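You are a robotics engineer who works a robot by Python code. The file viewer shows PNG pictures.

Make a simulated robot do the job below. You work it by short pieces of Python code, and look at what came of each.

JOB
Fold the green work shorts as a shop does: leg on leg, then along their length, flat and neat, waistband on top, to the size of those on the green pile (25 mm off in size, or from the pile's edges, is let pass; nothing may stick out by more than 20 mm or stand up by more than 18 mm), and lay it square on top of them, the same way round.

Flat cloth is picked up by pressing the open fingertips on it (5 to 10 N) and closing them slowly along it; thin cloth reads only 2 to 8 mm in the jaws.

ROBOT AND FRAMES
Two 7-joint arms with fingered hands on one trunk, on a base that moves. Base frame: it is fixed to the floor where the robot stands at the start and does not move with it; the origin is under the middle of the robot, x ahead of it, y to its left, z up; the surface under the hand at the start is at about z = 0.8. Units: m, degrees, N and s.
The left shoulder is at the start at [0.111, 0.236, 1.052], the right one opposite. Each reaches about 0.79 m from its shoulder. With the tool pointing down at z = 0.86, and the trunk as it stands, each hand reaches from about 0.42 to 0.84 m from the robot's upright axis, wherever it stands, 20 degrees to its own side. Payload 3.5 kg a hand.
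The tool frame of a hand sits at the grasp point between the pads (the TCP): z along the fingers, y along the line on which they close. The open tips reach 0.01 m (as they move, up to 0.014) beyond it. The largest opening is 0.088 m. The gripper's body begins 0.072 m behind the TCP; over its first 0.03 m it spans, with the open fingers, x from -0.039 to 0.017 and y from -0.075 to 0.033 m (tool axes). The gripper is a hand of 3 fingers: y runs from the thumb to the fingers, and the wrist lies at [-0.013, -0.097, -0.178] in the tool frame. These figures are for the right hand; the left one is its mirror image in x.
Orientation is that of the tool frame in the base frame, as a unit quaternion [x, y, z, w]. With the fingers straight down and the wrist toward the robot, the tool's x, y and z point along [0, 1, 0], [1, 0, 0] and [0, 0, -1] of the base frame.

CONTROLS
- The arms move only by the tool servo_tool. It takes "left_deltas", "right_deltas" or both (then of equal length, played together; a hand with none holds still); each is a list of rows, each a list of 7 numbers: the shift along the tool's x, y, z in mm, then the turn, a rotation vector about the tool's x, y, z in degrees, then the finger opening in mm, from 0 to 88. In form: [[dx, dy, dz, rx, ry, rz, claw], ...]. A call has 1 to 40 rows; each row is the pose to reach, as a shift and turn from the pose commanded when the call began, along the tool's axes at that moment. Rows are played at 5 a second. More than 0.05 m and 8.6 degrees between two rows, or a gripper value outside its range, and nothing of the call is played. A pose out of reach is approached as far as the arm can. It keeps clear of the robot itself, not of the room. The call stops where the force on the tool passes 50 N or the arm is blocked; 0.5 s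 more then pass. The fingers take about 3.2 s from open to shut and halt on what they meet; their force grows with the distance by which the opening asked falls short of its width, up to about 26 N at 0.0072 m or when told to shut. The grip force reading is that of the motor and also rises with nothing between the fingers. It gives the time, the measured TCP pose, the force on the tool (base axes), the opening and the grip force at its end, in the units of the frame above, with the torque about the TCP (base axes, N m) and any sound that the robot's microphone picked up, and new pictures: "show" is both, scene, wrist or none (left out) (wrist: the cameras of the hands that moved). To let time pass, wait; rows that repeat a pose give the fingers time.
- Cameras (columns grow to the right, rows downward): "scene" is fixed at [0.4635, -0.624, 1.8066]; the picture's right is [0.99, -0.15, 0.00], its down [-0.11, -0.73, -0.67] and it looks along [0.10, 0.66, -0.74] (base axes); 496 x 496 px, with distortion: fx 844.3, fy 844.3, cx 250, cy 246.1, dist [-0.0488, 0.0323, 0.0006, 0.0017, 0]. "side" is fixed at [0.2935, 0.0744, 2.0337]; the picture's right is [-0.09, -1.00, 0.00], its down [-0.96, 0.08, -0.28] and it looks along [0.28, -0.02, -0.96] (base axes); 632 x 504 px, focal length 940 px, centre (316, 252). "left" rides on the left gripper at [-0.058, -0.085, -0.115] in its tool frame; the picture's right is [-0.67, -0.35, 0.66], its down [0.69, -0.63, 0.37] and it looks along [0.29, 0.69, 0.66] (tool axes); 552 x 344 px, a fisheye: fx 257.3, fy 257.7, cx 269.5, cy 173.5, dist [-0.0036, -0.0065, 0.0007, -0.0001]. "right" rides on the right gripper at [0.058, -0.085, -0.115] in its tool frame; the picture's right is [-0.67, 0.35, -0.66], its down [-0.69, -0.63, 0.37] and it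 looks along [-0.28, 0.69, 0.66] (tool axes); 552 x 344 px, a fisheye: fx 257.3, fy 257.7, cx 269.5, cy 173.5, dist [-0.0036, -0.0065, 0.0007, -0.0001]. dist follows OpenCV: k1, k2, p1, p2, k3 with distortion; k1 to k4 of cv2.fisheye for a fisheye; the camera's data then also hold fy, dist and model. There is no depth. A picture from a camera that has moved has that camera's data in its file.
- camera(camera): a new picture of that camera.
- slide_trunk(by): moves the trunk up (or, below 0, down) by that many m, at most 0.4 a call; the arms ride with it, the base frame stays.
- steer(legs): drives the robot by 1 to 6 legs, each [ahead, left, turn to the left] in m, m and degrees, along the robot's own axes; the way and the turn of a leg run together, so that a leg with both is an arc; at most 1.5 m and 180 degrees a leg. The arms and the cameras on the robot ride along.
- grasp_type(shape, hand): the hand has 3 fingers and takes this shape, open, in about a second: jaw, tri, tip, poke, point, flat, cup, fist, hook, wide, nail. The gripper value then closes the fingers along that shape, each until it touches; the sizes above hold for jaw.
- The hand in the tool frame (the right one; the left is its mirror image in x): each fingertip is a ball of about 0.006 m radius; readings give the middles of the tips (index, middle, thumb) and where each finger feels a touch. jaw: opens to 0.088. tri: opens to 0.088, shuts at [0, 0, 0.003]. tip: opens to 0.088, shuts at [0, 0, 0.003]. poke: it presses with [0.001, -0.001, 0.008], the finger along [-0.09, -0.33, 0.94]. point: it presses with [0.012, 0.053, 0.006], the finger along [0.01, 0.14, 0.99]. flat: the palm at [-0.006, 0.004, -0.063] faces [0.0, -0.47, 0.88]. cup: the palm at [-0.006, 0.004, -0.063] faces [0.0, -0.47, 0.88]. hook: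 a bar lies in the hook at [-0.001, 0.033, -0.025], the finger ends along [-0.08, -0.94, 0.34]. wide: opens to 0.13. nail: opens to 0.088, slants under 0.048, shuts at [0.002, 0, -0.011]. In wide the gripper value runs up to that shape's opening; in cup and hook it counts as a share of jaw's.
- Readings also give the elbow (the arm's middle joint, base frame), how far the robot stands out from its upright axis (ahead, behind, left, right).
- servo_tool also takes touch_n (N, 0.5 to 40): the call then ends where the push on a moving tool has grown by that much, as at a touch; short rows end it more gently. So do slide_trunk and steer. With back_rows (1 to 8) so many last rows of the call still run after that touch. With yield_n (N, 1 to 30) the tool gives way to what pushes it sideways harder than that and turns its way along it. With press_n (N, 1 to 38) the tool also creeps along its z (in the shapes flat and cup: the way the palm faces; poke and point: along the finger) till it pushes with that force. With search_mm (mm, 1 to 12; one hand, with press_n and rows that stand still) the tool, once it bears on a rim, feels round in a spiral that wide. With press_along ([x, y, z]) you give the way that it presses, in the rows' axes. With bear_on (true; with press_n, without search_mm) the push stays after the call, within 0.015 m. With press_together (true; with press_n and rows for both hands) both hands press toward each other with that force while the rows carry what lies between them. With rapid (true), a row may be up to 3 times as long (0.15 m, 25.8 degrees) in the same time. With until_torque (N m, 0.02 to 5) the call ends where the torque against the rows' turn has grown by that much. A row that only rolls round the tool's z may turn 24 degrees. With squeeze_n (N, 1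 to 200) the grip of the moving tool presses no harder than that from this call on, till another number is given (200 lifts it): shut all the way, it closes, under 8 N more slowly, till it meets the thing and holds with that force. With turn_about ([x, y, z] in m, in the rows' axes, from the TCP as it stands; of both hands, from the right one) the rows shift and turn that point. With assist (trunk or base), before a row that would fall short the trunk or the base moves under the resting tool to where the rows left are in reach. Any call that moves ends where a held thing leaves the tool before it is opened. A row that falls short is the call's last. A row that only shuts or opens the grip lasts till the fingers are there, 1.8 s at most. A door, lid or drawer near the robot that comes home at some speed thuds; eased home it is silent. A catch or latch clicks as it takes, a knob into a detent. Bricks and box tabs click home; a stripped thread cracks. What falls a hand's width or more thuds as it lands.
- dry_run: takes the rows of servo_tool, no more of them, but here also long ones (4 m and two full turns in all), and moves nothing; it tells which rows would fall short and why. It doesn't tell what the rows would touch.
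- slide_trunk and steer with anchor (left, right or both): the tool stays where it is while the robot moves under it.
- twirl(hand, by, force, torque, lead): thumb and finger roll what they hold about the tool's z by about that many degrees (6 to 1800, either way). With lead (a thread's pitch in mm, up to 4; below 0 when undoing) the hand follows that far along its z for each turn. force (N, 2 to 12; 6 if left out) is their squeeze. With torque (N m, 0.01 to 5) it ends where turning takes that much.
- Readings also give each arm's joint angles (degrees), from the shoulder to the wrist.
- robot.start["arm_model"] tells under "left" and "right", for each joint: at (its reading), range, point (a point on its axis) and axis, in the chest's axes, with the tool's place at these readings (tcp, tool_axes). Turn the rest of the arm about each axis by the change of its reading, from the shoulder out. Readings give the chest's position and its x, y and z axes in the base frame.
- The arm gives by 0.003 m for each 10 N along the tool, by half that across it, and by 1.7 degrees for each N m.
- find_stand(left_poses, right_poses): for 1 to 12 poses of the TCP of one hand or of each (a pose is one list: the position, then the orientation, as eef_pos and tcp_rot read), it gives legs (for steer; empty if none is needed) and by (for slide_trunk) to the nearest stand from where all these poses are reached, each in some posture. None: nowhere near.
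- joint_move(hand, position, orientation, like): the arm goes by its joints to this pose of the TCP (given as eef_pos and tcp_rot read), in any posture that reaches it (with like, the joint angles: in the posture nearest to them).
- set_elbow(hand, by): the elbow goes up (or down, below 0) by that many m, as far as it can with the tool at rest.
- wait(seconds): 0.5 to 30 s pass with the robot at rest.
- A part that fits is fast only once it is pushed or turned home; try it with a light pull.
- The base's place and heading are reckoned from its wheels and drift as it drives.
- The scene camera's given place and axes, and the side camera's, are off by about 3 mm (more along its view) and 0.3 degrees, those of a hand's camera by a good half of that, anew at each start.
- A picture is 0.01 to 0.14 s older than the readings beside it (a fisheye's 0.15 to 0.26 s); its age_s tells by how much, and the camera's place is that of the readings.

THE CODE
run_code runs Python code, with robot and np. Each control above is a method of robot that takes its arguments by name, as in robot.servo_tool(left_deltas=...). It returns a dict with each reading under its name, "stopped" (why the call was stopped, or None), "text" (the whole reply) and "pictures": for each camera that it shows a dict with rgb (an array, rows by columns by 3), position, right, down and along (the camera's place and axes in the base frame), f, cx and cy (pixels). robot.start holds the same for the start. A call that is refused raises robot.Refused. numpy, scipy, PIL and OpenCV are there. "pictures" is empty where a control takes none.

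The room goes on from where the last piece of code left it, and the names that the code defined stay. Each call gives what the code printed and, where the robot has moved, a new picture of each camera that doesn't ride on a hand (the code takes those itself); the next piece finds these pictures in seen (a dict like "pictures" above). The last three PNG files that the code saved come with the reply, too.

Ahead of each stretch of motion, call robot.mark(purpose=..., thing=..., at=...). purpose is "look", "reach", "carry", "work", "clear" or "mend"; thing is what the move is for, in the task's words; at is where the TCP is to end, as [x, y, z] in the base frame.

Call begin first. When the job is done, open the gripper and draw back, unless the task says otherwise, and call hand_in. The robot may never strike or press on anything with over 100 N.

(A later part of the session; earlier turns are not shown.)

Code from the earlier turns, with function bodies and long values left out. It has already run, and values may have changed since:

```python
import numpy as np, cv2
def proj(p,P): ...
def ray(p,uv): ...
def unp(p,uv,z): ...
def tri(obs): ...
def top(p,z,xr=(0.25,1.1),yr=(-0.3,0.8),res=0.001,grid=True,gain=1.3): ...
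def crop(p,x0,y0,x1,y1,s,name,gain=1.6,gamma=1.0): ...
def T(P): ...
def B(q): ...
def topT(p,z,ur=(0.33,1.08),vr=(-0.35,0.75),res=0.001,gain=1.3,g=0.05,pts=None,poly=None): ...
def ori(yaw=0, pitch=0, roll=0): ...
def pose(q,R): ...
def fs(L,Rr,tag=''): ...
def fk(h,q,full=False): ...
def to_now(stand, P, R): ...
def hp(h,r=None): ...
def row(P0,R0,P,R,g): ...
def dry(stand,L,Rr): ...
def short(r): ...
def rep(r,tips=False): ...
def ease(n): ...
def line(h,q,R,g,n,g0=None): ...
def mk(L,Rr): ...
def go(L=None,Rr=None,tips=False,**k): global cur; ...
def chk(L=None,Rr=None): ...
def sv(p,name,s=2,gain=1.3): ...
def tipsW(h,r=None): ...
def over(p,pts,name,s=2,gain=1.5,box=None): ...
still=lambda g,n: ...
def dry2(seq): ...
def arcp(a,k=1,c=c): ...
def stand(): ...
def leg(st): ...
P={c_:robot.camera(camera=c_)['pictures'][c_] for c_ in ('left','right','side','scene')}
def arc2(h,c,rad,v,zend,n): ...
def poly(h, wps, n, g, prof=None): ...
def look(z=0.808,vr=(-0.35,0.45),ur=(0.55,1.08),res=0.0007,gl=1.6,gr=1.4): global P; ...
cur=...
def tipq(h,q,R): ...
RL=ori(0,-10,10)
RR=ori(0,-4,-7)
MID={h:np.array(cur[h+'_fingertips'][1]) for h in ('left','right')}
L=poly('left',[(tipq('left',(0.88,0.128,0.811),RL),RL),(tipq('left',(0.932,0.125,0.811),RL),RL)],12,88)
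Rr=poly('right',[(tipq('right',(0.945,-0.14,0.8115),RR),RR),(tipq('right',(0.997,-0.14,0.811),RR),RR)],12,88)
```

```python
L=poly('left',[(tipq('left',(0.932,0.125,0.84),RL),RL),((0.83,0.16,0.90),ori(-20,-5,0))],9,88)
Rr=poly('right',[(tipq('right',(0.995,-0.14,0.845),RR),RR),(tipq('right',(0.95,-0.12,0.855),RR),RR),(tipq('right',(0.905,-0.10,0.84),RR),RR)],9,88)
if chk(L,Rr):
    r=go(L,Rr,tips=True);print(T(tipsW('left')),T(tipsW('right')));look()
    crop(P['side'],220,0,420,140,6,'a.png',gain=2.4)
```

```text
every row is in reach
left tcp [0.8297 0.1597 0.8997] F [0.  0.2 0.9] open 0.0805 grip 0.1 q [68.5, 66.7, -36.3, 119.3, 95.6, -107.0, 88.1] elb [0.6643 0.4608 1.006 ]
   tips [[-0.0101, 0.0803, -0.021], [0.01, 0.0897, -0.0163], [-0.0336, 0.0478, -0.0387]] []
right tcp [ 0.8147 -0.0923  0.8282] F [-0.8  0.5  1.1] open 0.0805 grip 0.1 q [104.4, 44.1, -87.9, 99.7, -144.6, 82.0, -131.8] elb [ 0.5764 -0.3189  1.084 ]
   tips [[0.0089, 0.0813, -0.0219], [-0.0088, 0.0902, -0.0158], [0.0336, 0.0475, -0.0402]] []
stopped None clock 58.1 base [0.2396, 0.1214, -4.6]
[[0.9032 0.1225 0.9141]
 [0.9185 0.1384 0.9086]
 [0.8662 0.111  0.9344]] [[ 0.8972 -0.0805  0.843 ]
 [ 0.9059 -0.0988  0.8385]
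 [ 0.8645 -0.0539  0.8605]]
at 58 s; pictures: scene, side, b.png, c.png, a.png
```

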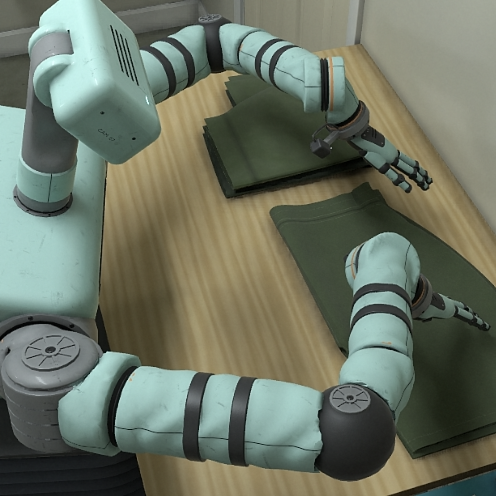

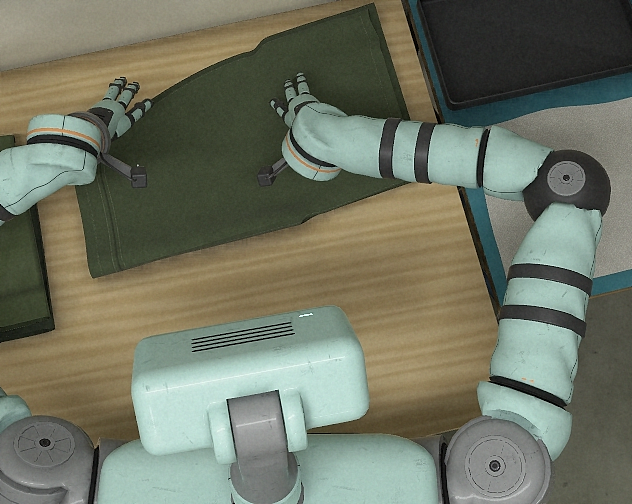

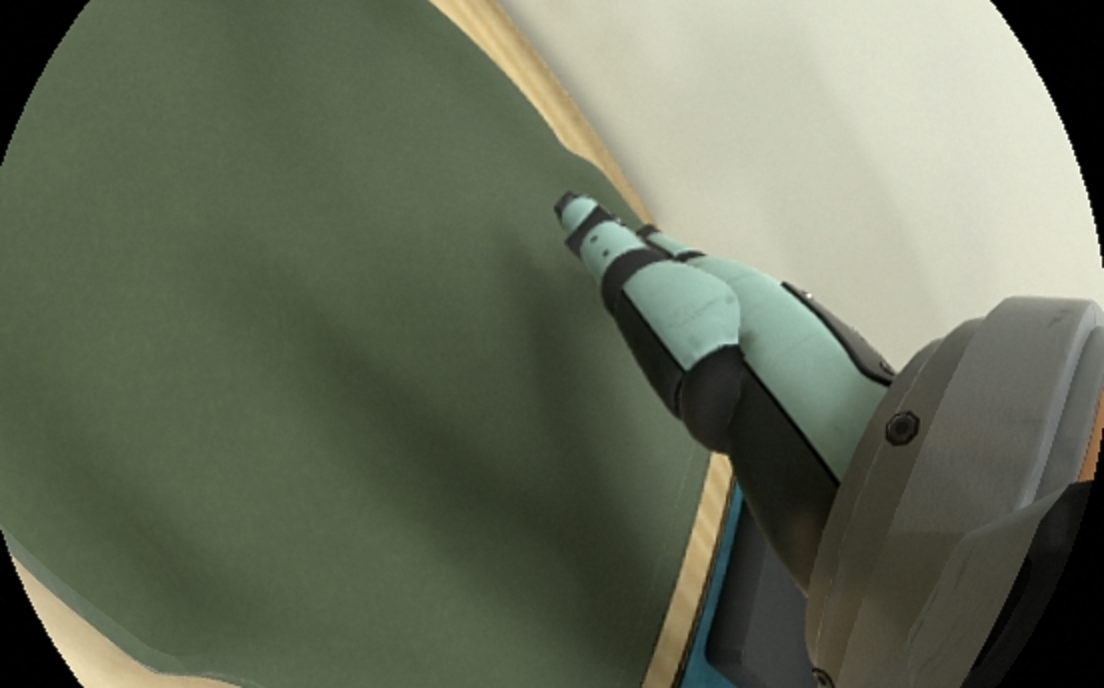

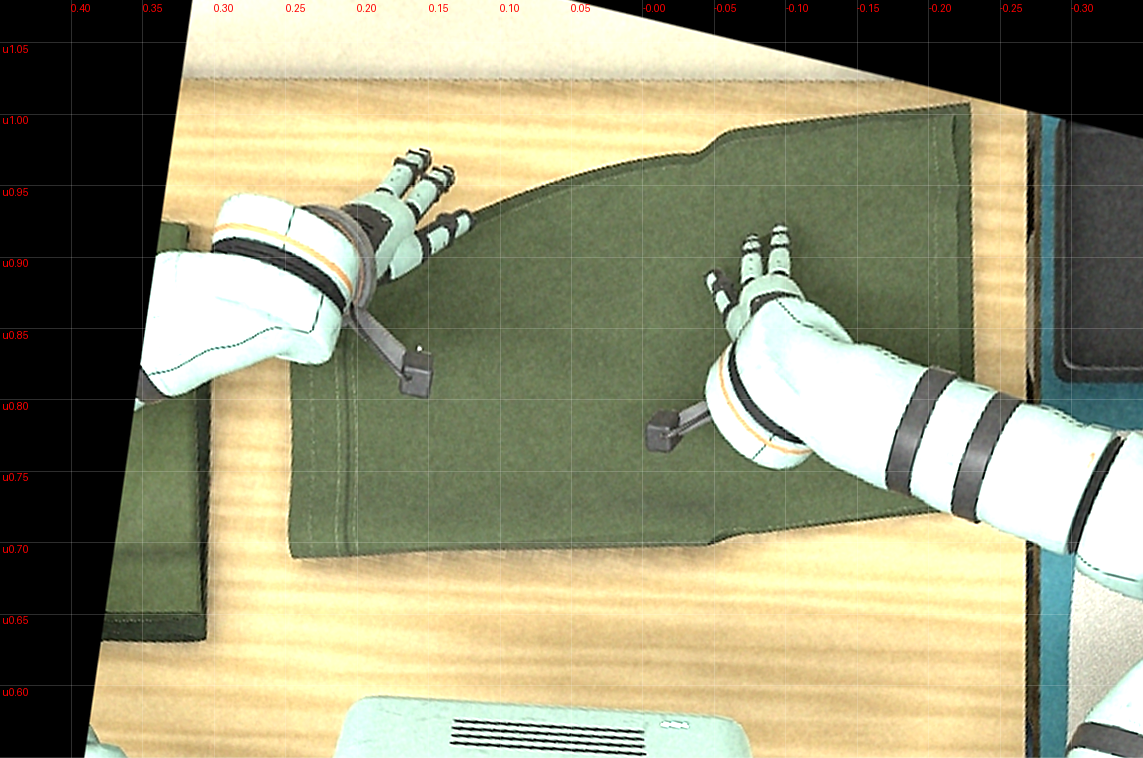

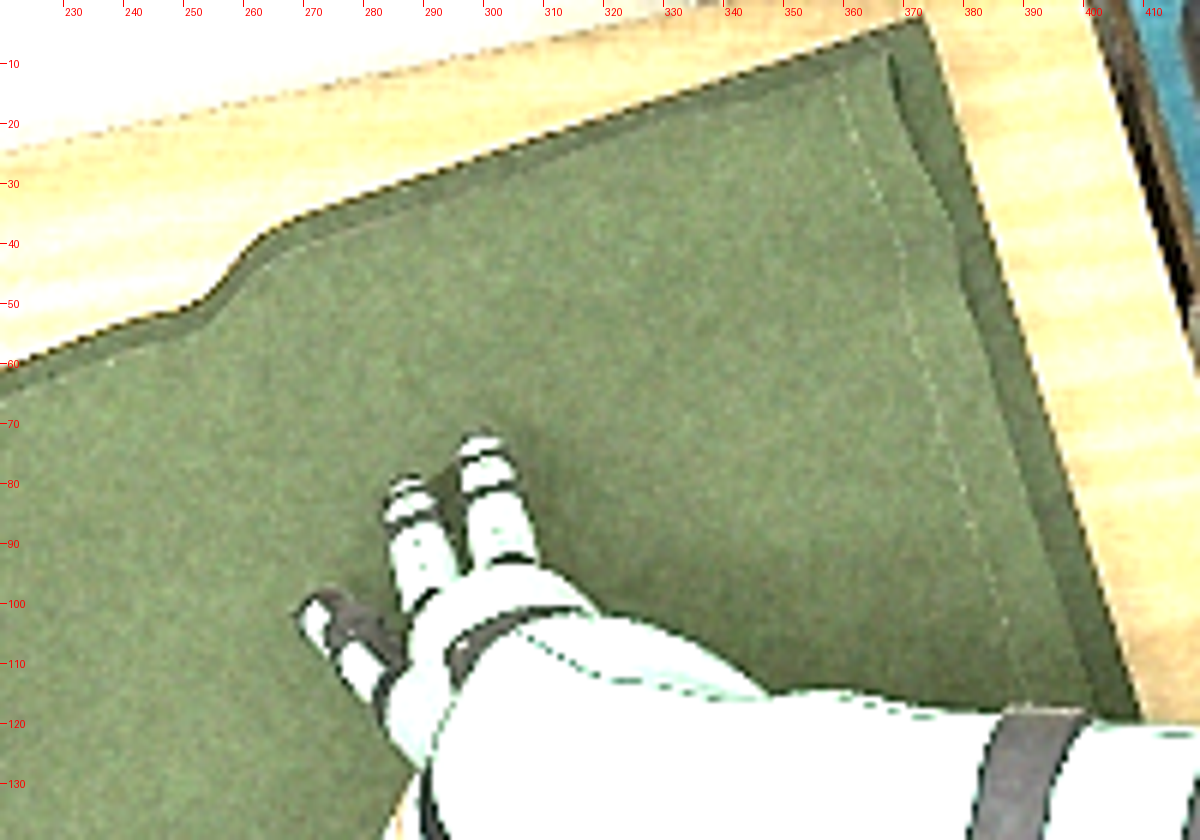

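```python
crop(P['scene'],260,160,440,280,6,'a.png',gain=2.2)
sv(P['left'],'b.png',gain=1.8)
crop(P['scene'],300,300,496,480,6,'c.png',gain=2.2)
```

```text
at 58 s; pictures: a.png, b.png, c.png
```

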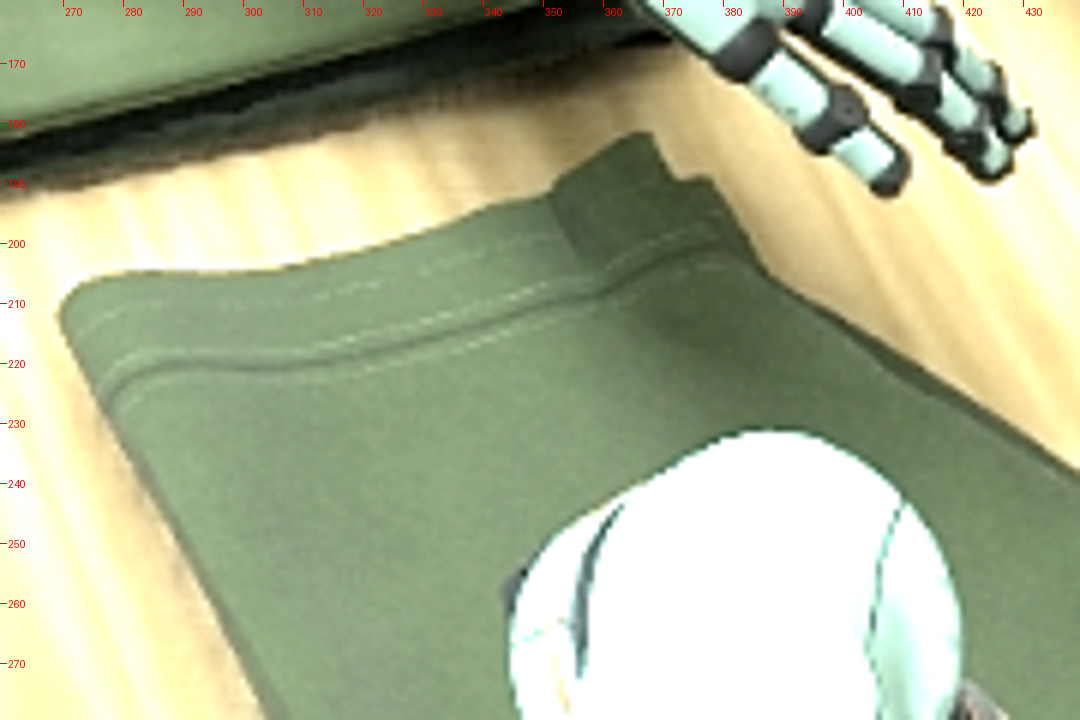

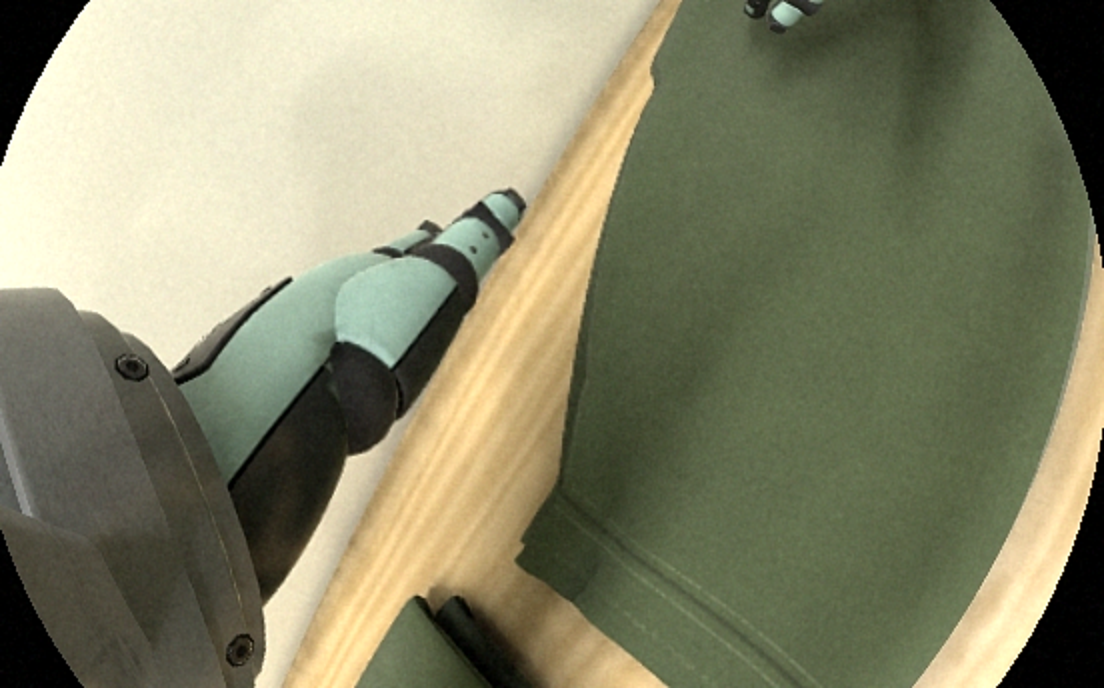

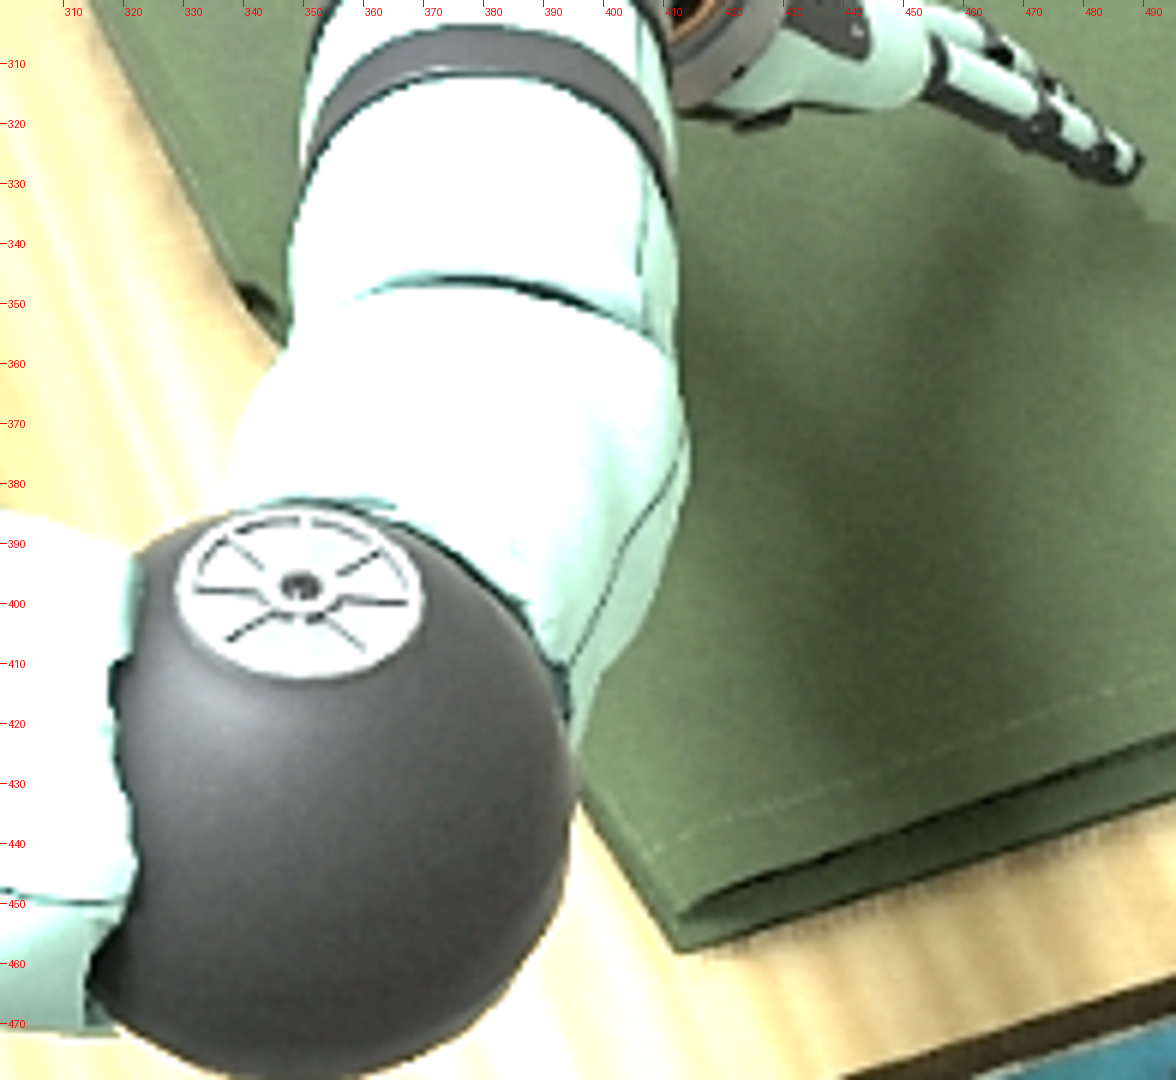

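```python
FV=-0.028
GL=np.array([0.943,FV]);GR=np.array([0.73,FV])
RL2=ori(-90,0,4);RR2=ori(-90,0,0)
sN=tuple(stand());print(sN)
def pair(c,yaw,z,pitch=0,half=0.1065):
    # yaw = heading of tool y; left hand lies to the left of it
    a=np.radians(yaw);n=np.array([-np.sin(a),np.cos(a)])
    return ((*(np.array(c)+half*n),z),ori(yaw,pitch,0)),((*(np.array(c)-half*n),z),ori(yaw,pitch,0))
C0=(0.8365,FV)
base=[(sN,((0.89,0.07,0.89),ori(-55)),((0.77,-0.06,0.87),ori(-45)))]+[(sN,((*GL,z),RL2),((*GR,z),RR2)) for z in (0.87,0.813,0.9,0.95,1.0)]
print(short(dry2(base)))
for s2 in [(0.2,0.33,5),(0.22,0.33,10),(0.18,0.36,5)]:
    seq=base+[(sN,*pair((0.81,0.0),-80,1.05)),(sN,*pair((0.77,0.04),-55,1.07)),(sN,*pair((0.72,0.09),-25,1.07))]
    seq+=[(s2,*pair((0.62,0.447),0,1.06)),(s2,*pair((0.75,0.447),0,0.95,-10)),(s2,*pair((0.88,0.447),0,0.865,-20))]
    print(s2,short(dry2(seq)))
```

```text
(np.float64(0.255206198857373), np.float64(0.08376106532734046), np.float64(-13.299999999999999))
every row is in reach
(0.2, 0.33, 5) every row is in reach
(0.22, 0.33, 10) every row is in reach
(0.18, 0.36, 5) every row is in reach
at 58 s; pictures: scene, side
```

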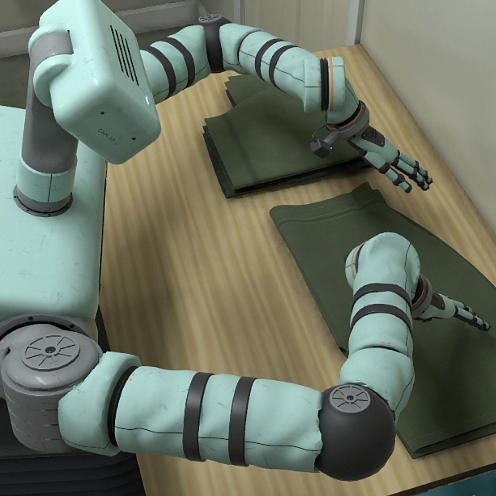

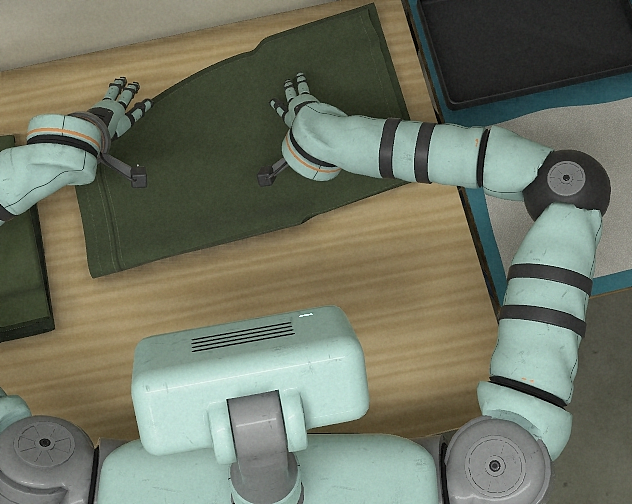

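```python
GL=np.array([0.944,-0.034]);GR=np.array([0.731,-0.0365])
L=poly('left',[((0.89,0.07,0.895),ori(-55,0,2)),((*GL,0.855),RL2)],16,88)
Rr=poly('right',[((0.77,-0.065,0.868),ori(-45)),((*GR,0.855),RR2)],16,88)
if chk(L,Rr):
    robot.mark(purpose='reach',thing='green work shorts, both ends of the cross-fold line',at=list(B([*GL,0.814])))
    r=go(L,Rr)
    r=robot.grasp_type(shape='jaw',hand='left');r=robot.grasp_type(shape='jaw',hand='right');cur=r;rep(r,True)
    print(T(tipsW('left')),T(tipsW('right')))
    look()
    for h,n in (('left','a.png'),('right','b.png')):
        t=tipsW(h);t2=t.copy();t2[:,2]=0.806
        over(P[h],np.r_[t2],n,2,1.7)
```

```text
every row is in reach
left tcp [ 0.9448 -0.034   0.854 ] F [-0.5  0.2  1.6] open 0.0805 grip 0.0 q [87.3, 23.0, -31.1, 44.4, 102.4, -91.4, -23.9] elb [0.7118 0.229  0.989 ]
right tcp [ 0.7311 -0.0361  0.8554] F [ 0.7 -0.2  2.1] open 0.0805 grip 0.2 q [118.8, 21.8, -94.7, 88.3, -135.7, 135.1, -66.0] elb [ 0.6102 -0.1905  1.125 ]
stopped None clock 61.8 base [0.2396, 0.1214, -4.6]
left tcp [ 0.945  -0.034   0.8539] F [-0.7  0.1  1.6] open 0.0851 grip 0.1 q [87.3, 23.0, -31.1, 44.4, 102.3, -91.3, -23.9] elb [0.7118 0.229  0.989 ]
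   tips [[-0.0051, 0.0497, 0.002], [0.0093, 0.0492, 0.003], [-0.0001, -0.0502, 0.0011]] []
right tcp [ 0.7312 -0.036   0.8554] F [ 0.6 -0.3  1.9] open 0.0823 grip 0.1 q [118.8, 21.9, -94.7, 88.3, -135.8, 135.0, -66.1] elb [ 0.6102 -0.1905  1.125 ]
   tips [[0.0044, 0.0516, 0.001], [-0.0097, 0.0513, 0.0026], [0.0089, -0.0426, 0.0029]] []
stopped None clock 63.6 base [0.2396, 0.1214, -4.6]
[[ 0.9401 -0.0837  0.8515]
 [ 0.9545 -0.0832  0.8514]
 [ 0.945   0.0162  0.8529]] [[ 0.7354 -0.0876  0.8547]
 [ 0.7213 -0.0873  0.8531]
 [ 0.7402  0.0065  0.8523]]
at 64 s; pictures: scene, side, c.png, a.png, b.png
```

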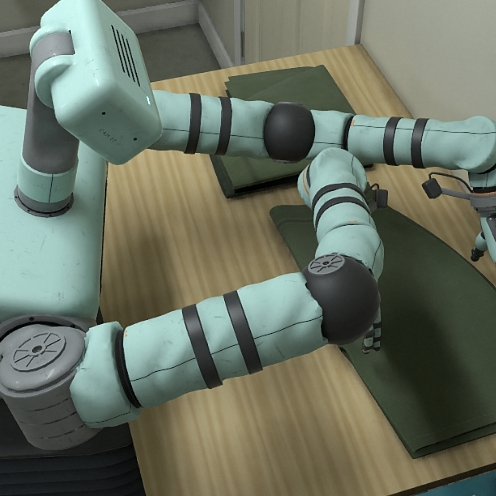

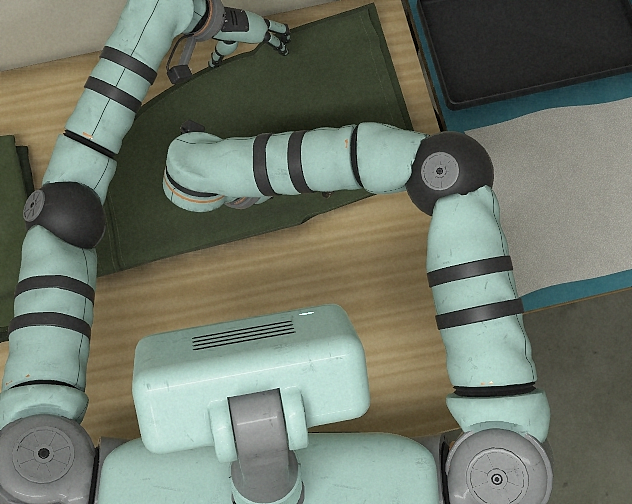

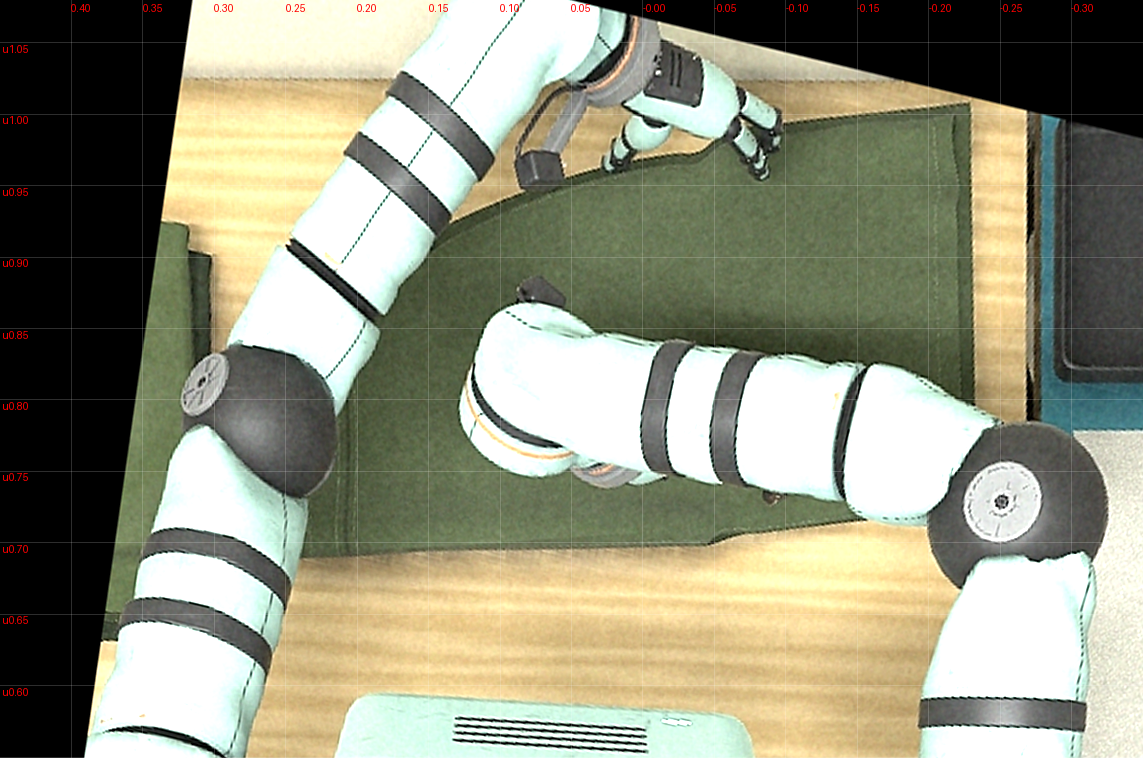

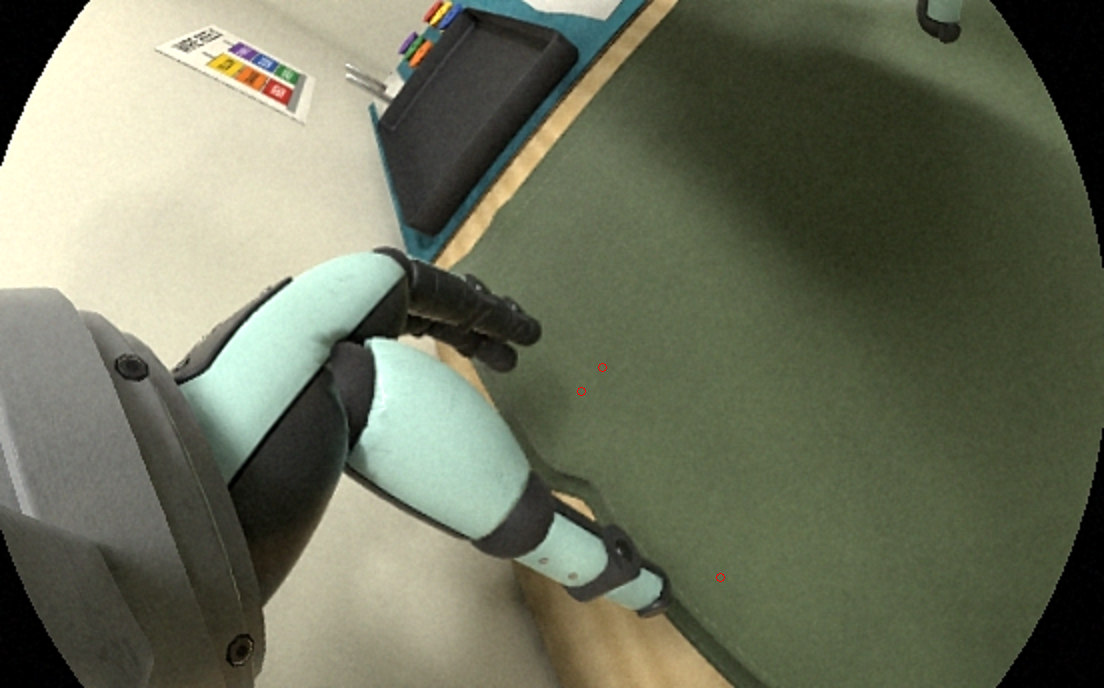

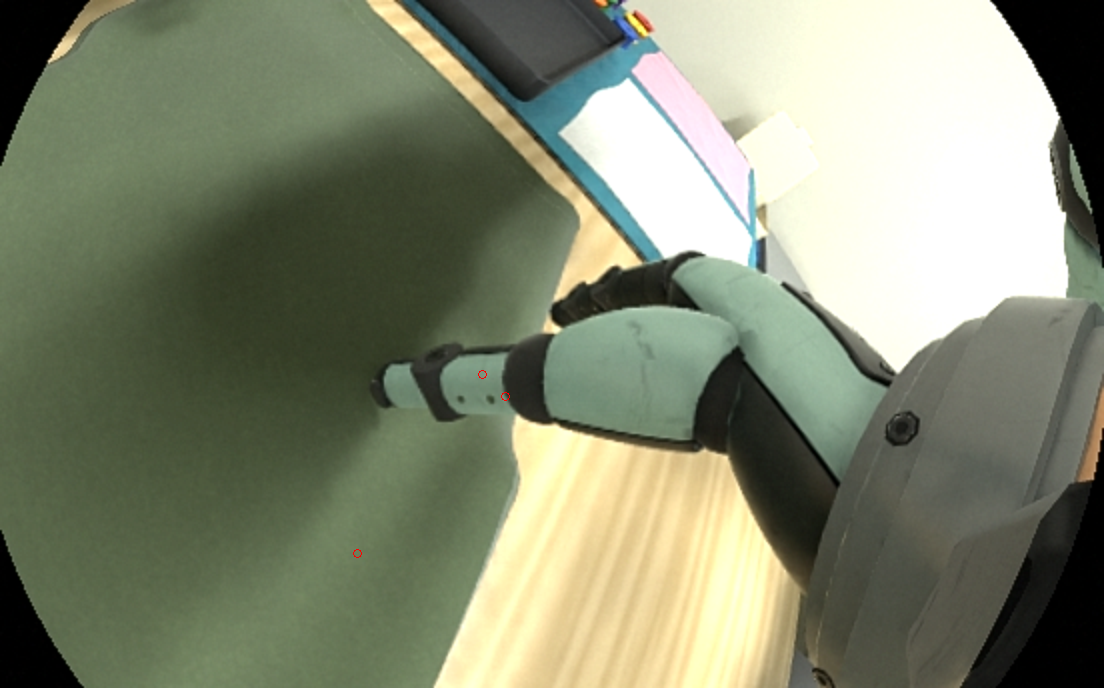

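```python
GR[0]=0.733
r=go(line('left',(*GL,0.816),RL2,88,4,88),line('right',(*GR,0.816),RR2,88,4,88))
r=robot.servo_tool(left_deltas=still(88,6),right_deltas=still(88,6),press_n=8);cur=r;rep(r,True)
print(r['left_mean force'],r['right_mean force'])
ok=r['stopped'] is None and min(r['left_mean force'][2],r['right_mean force'][2])>5
if ok:
    rows=[[0,0,0,0,0,0,g] for g in list(range(84,-1,-4))+[0]]
    r=robot.servo_tool(left_deltas=rows,right_deltas=rows,press_n=8);cur=r;rep(r,True)
look()
```

```text
left tcp [ 0.9429 -0.0344  0.8169] F [0.5 0.9 1.4] open 0.0851 grip 0.0 q [83.8, 21.9, -31.3, 44.6, 99.4, -87.1, -27.4] elb [0.706  0.2309 0.968 ]
right tcp [ 0.7325 -0.0365  0.8158] F [ 0.8 -0.8  1. ] open 0.0871 grip 0.1 q [114.0, 20.1, -95.8, 87.1, -137.5, 131.4, -62.6] elb [ 0.6143 -0.1901  1.097 ]
stopped None clock 65.6 base [0.2396, 0.1214, -4.6]
left tcp [ 0.9435 -0.0336  0.8111] F [0.7 2.8 7.7] open 0.0805 grip 0.0 q [83.4, 21.4, -31.1, 43.4, 98.9, -85.9, -29.1] elb [0.7057 0.2289 0.966 ]
   tips [[-0.0043, 0.0486, 0.002], [0.0093, 0.0492, 0.003], [-0.0001, -0.0502, 0.0011]] []
right tcp [ 0.7325 -0.0357  0.8118] F [0.3 0.5 9.3] open 0.0819 grip 0.0 q [113.7, 19.3, -96.4, 85.8, -137.4, 131.1, -63.0] elb [ 0.6149 -0.1862  1.094 ]
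   tips [[0.0045, 0.0494, 0.0011], [-0.0093, 0.0499, 0.0028], [0.0, -0.0512, 0.0013]] []
stopped None clock 67.3 base [0.2396, 0.1214, -4.6]
[0.26, 1.3, 3.63] [0.43, -0.24, 5.37]
at 68 s; pictures: scene, side, a.png, b.png, c.png
```

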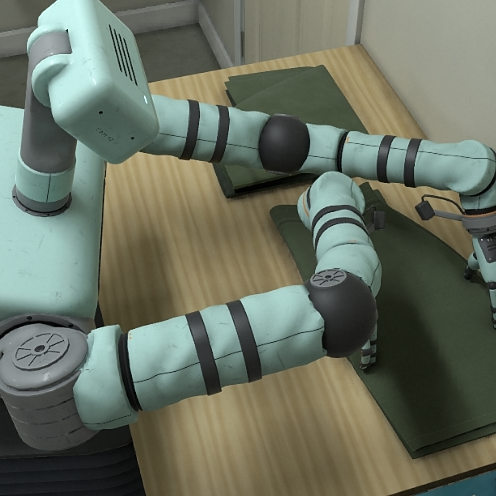

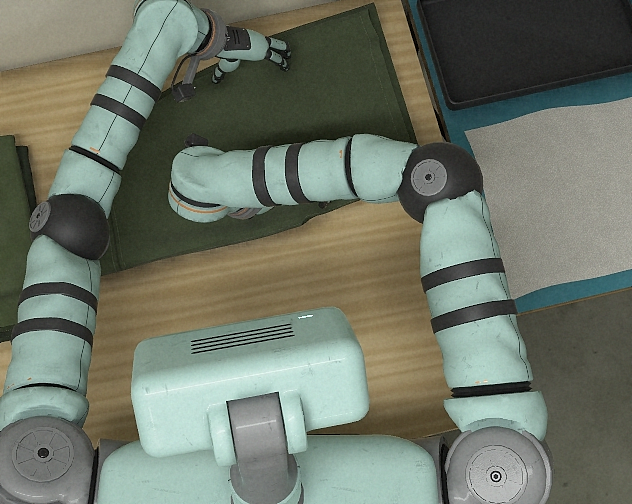

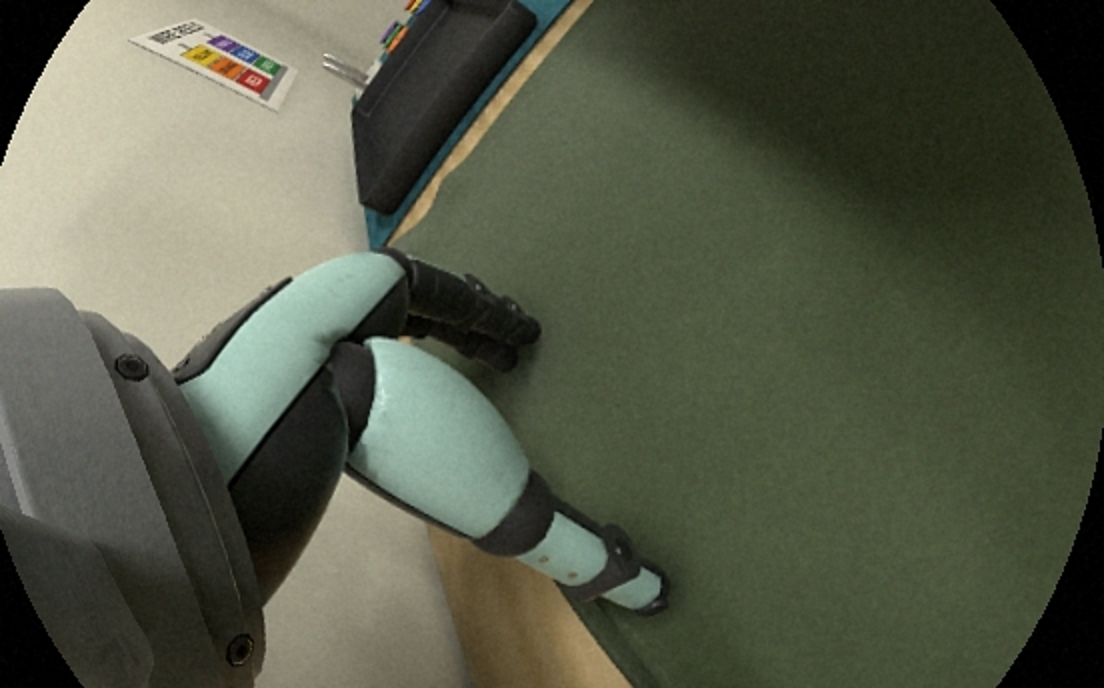

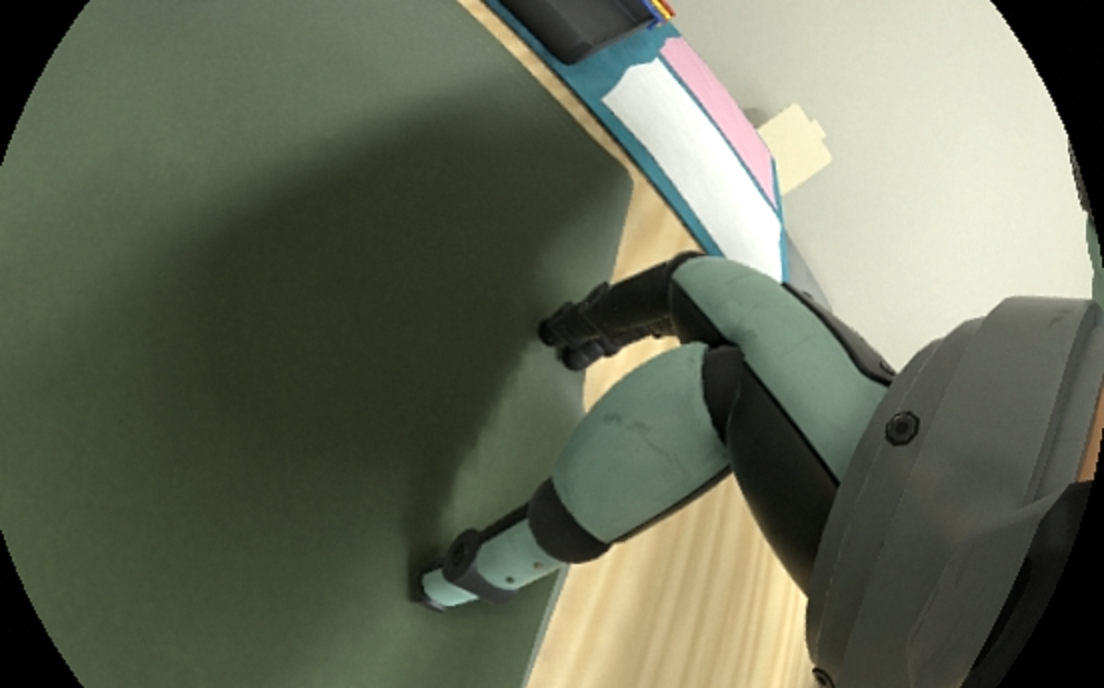

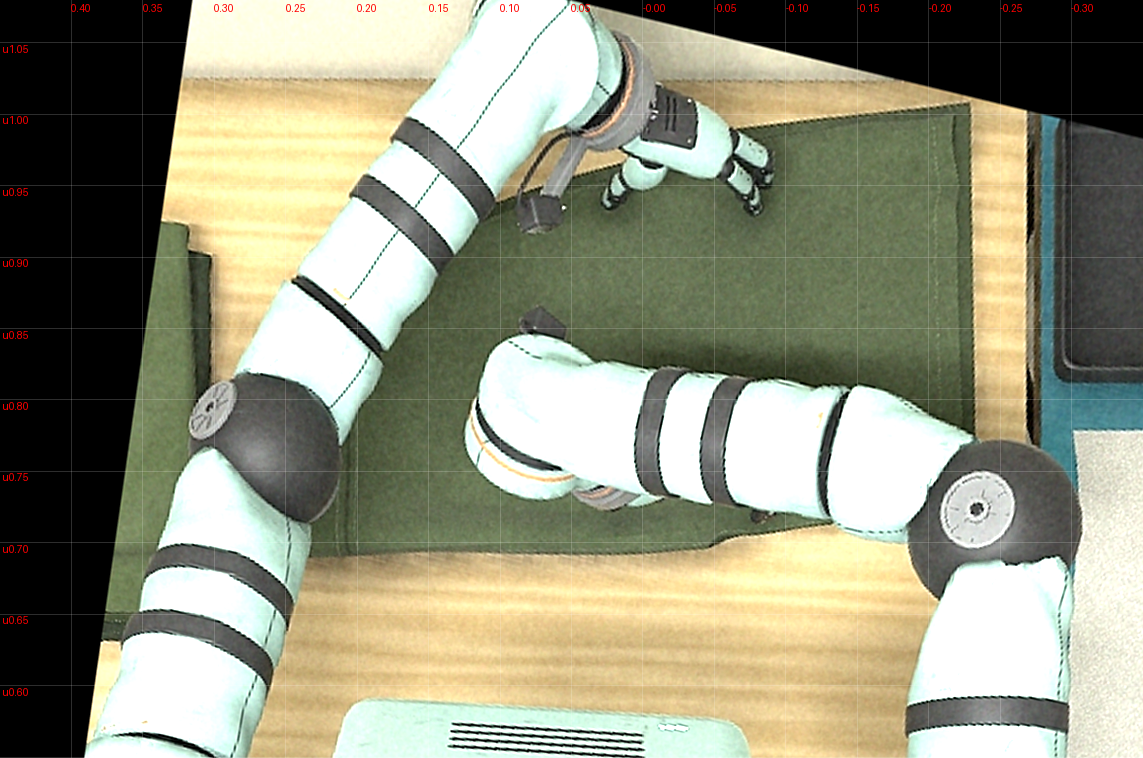

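```python
rows=[[0,0,0,0,0,0,g] for g in list(range(84,-1,-4))+[0]]
r=robot.servo_tool(left_deltas=rows,right_deltas=rows,press_n=8);cur=r;rep(r,True)
look()
```

```text
left tcp [ 0.9433 -0.0344  0.8117] F [-1.   0.7  9.4] open 0.0115 grip 25.7 q [83.5, 21.4, -31.1, 43.4, 98.8, -86.1, -29.0] elb [0.7057 0.2289 0.966 ]
   tips [[-0.0039, 0.0106, 0.0022], [0.0091, 0.0106, 0.0026], [-0.0031, -0.0059, 0.0004]] []
right tcp [ 0.7331 -0.0361  0.812 ] F [ 2.3 -1.9  8.5] open 0.0119 grip 26.1 q [113.6, 19.7, -96.2, 86.2, -137.2, 130.5, -62.5] elb [ 0.6146 -0.1881  1.094 ]
   tips [[0.0015, 0.0107, 0.0027], [-0.0103, 0.0114, 0.0021], [-0.0003, -0.0055, 0.0003]] []
stopped None clock 91.2 base [0.2396, 0.1214, -4.6]
at 91 s; pictures: scene, side, a.png, b.png, c.png
```

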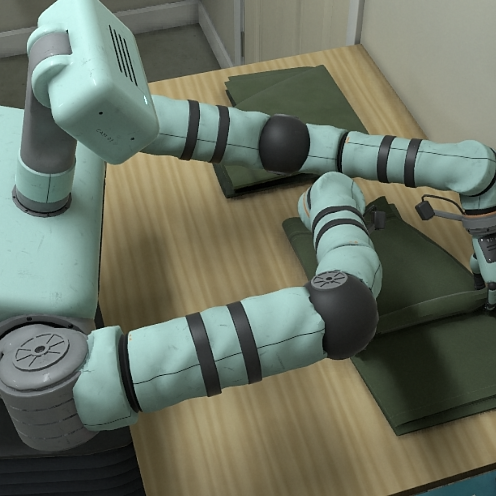

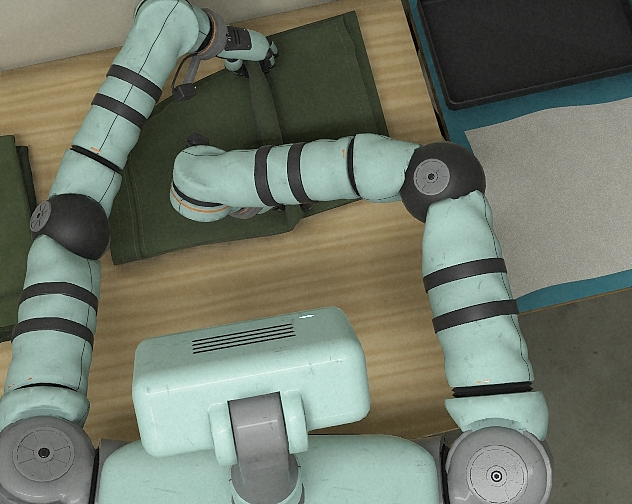

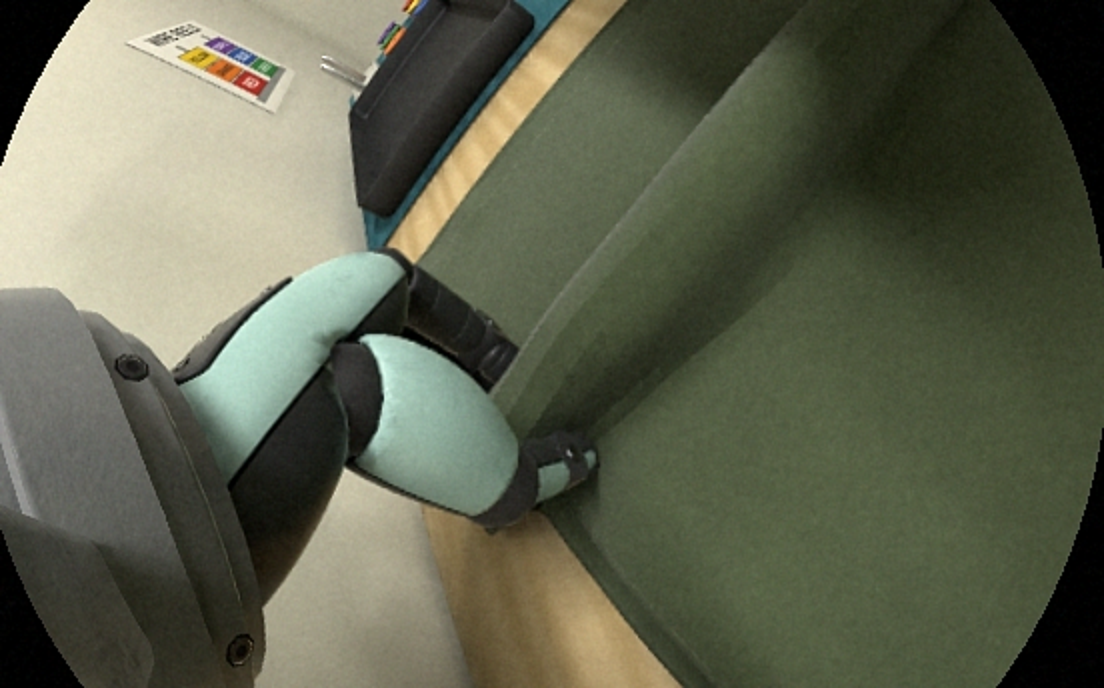

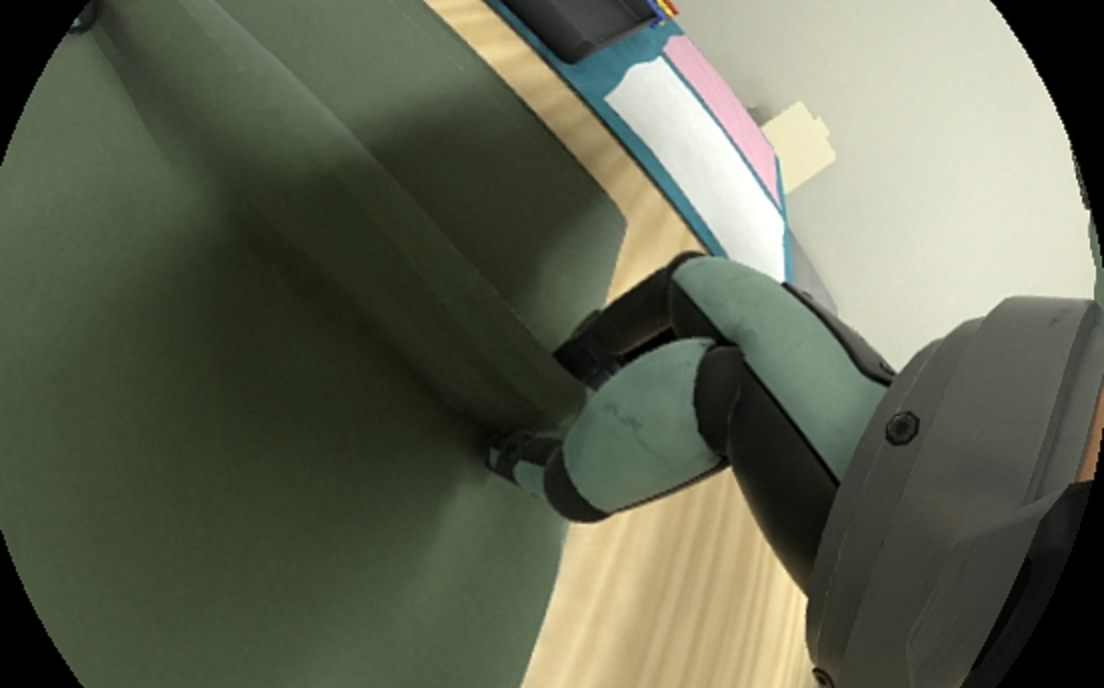

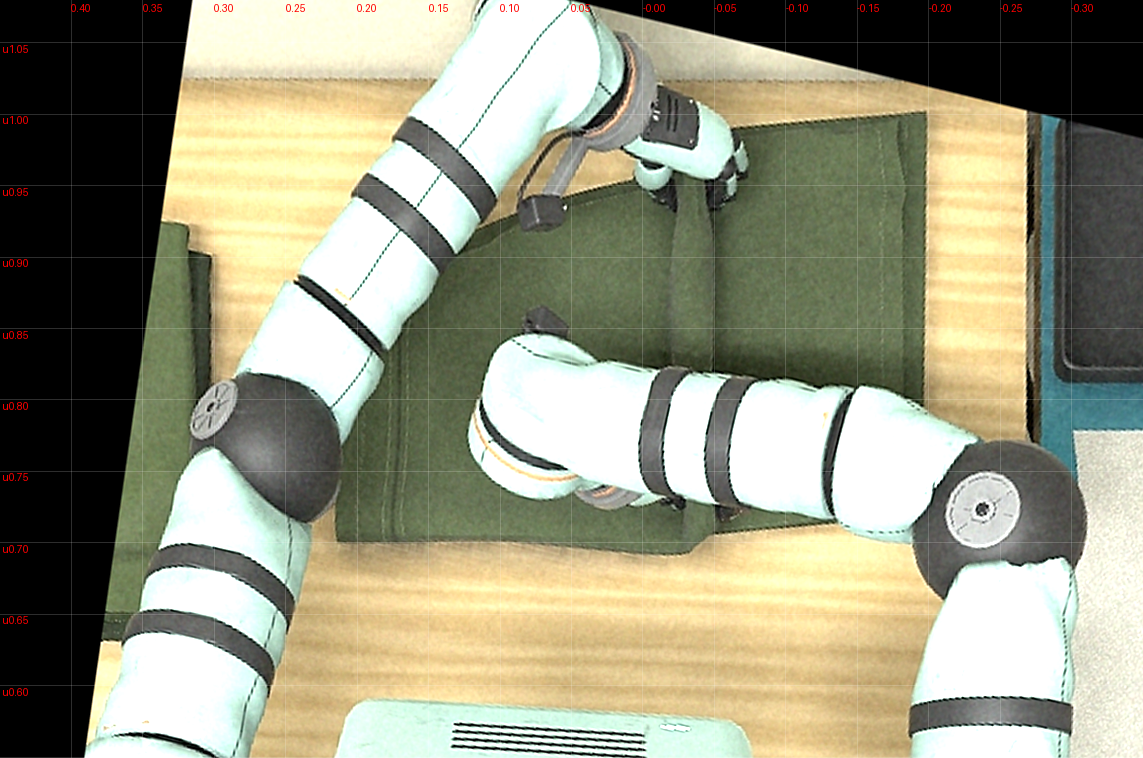

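```python
L=line('left',(0.9405,-0.034,0.91),RL2,0,8,0);Rr=line('right',(0.731,-0.036,0.91),RR2,0,8,0)
if chk(L,Rr):
    robot.mark(purpose='work',thing='green work shorts: fold along their length by lifting the fold line',at=list(B([0.92,-0.01,1.07])))
    r=go(L,Rr,tips=True);look(gl=1.8,gr=1.7)
```

```text
every row is in reach
left tcp [ 0.9409 -0.0338  0.9061] F [-0.2  0.9 -0.9] open 0.0095 grip 26.2 q [91.0, 24.7, -29.7, 47.2, 105.1, -97.5, -17.3] elb [0.7162 0.2313 1.011 ]
   tips [[-0.0071, 0.0111, 0.0013], [0.0076, 0.0099, 0.0019], [-0.004, -0.0055, 0.0005]] []
right tcp [ 0.7309 -0.0363  0.9067] F [ 0.6  0.3 -0.5] open 0.0088 grip 25.8 q [126.4, 24.3, -95.5, 88.5, -129.6, 135.8, -69.8] elb [ 0.5982 -0.1897  1.168 ]
   tips [[0.0048, 0.011, 0.0027], [-0.0081, 0.0117, 0.0028], [0.0022, -0.0057, 0.0011]] []
stopped None clock 93.2 base [0.2396, 0.1214, -4.6]
at 93 s; pictures: scene, side, a.png, b.png, c.png
```

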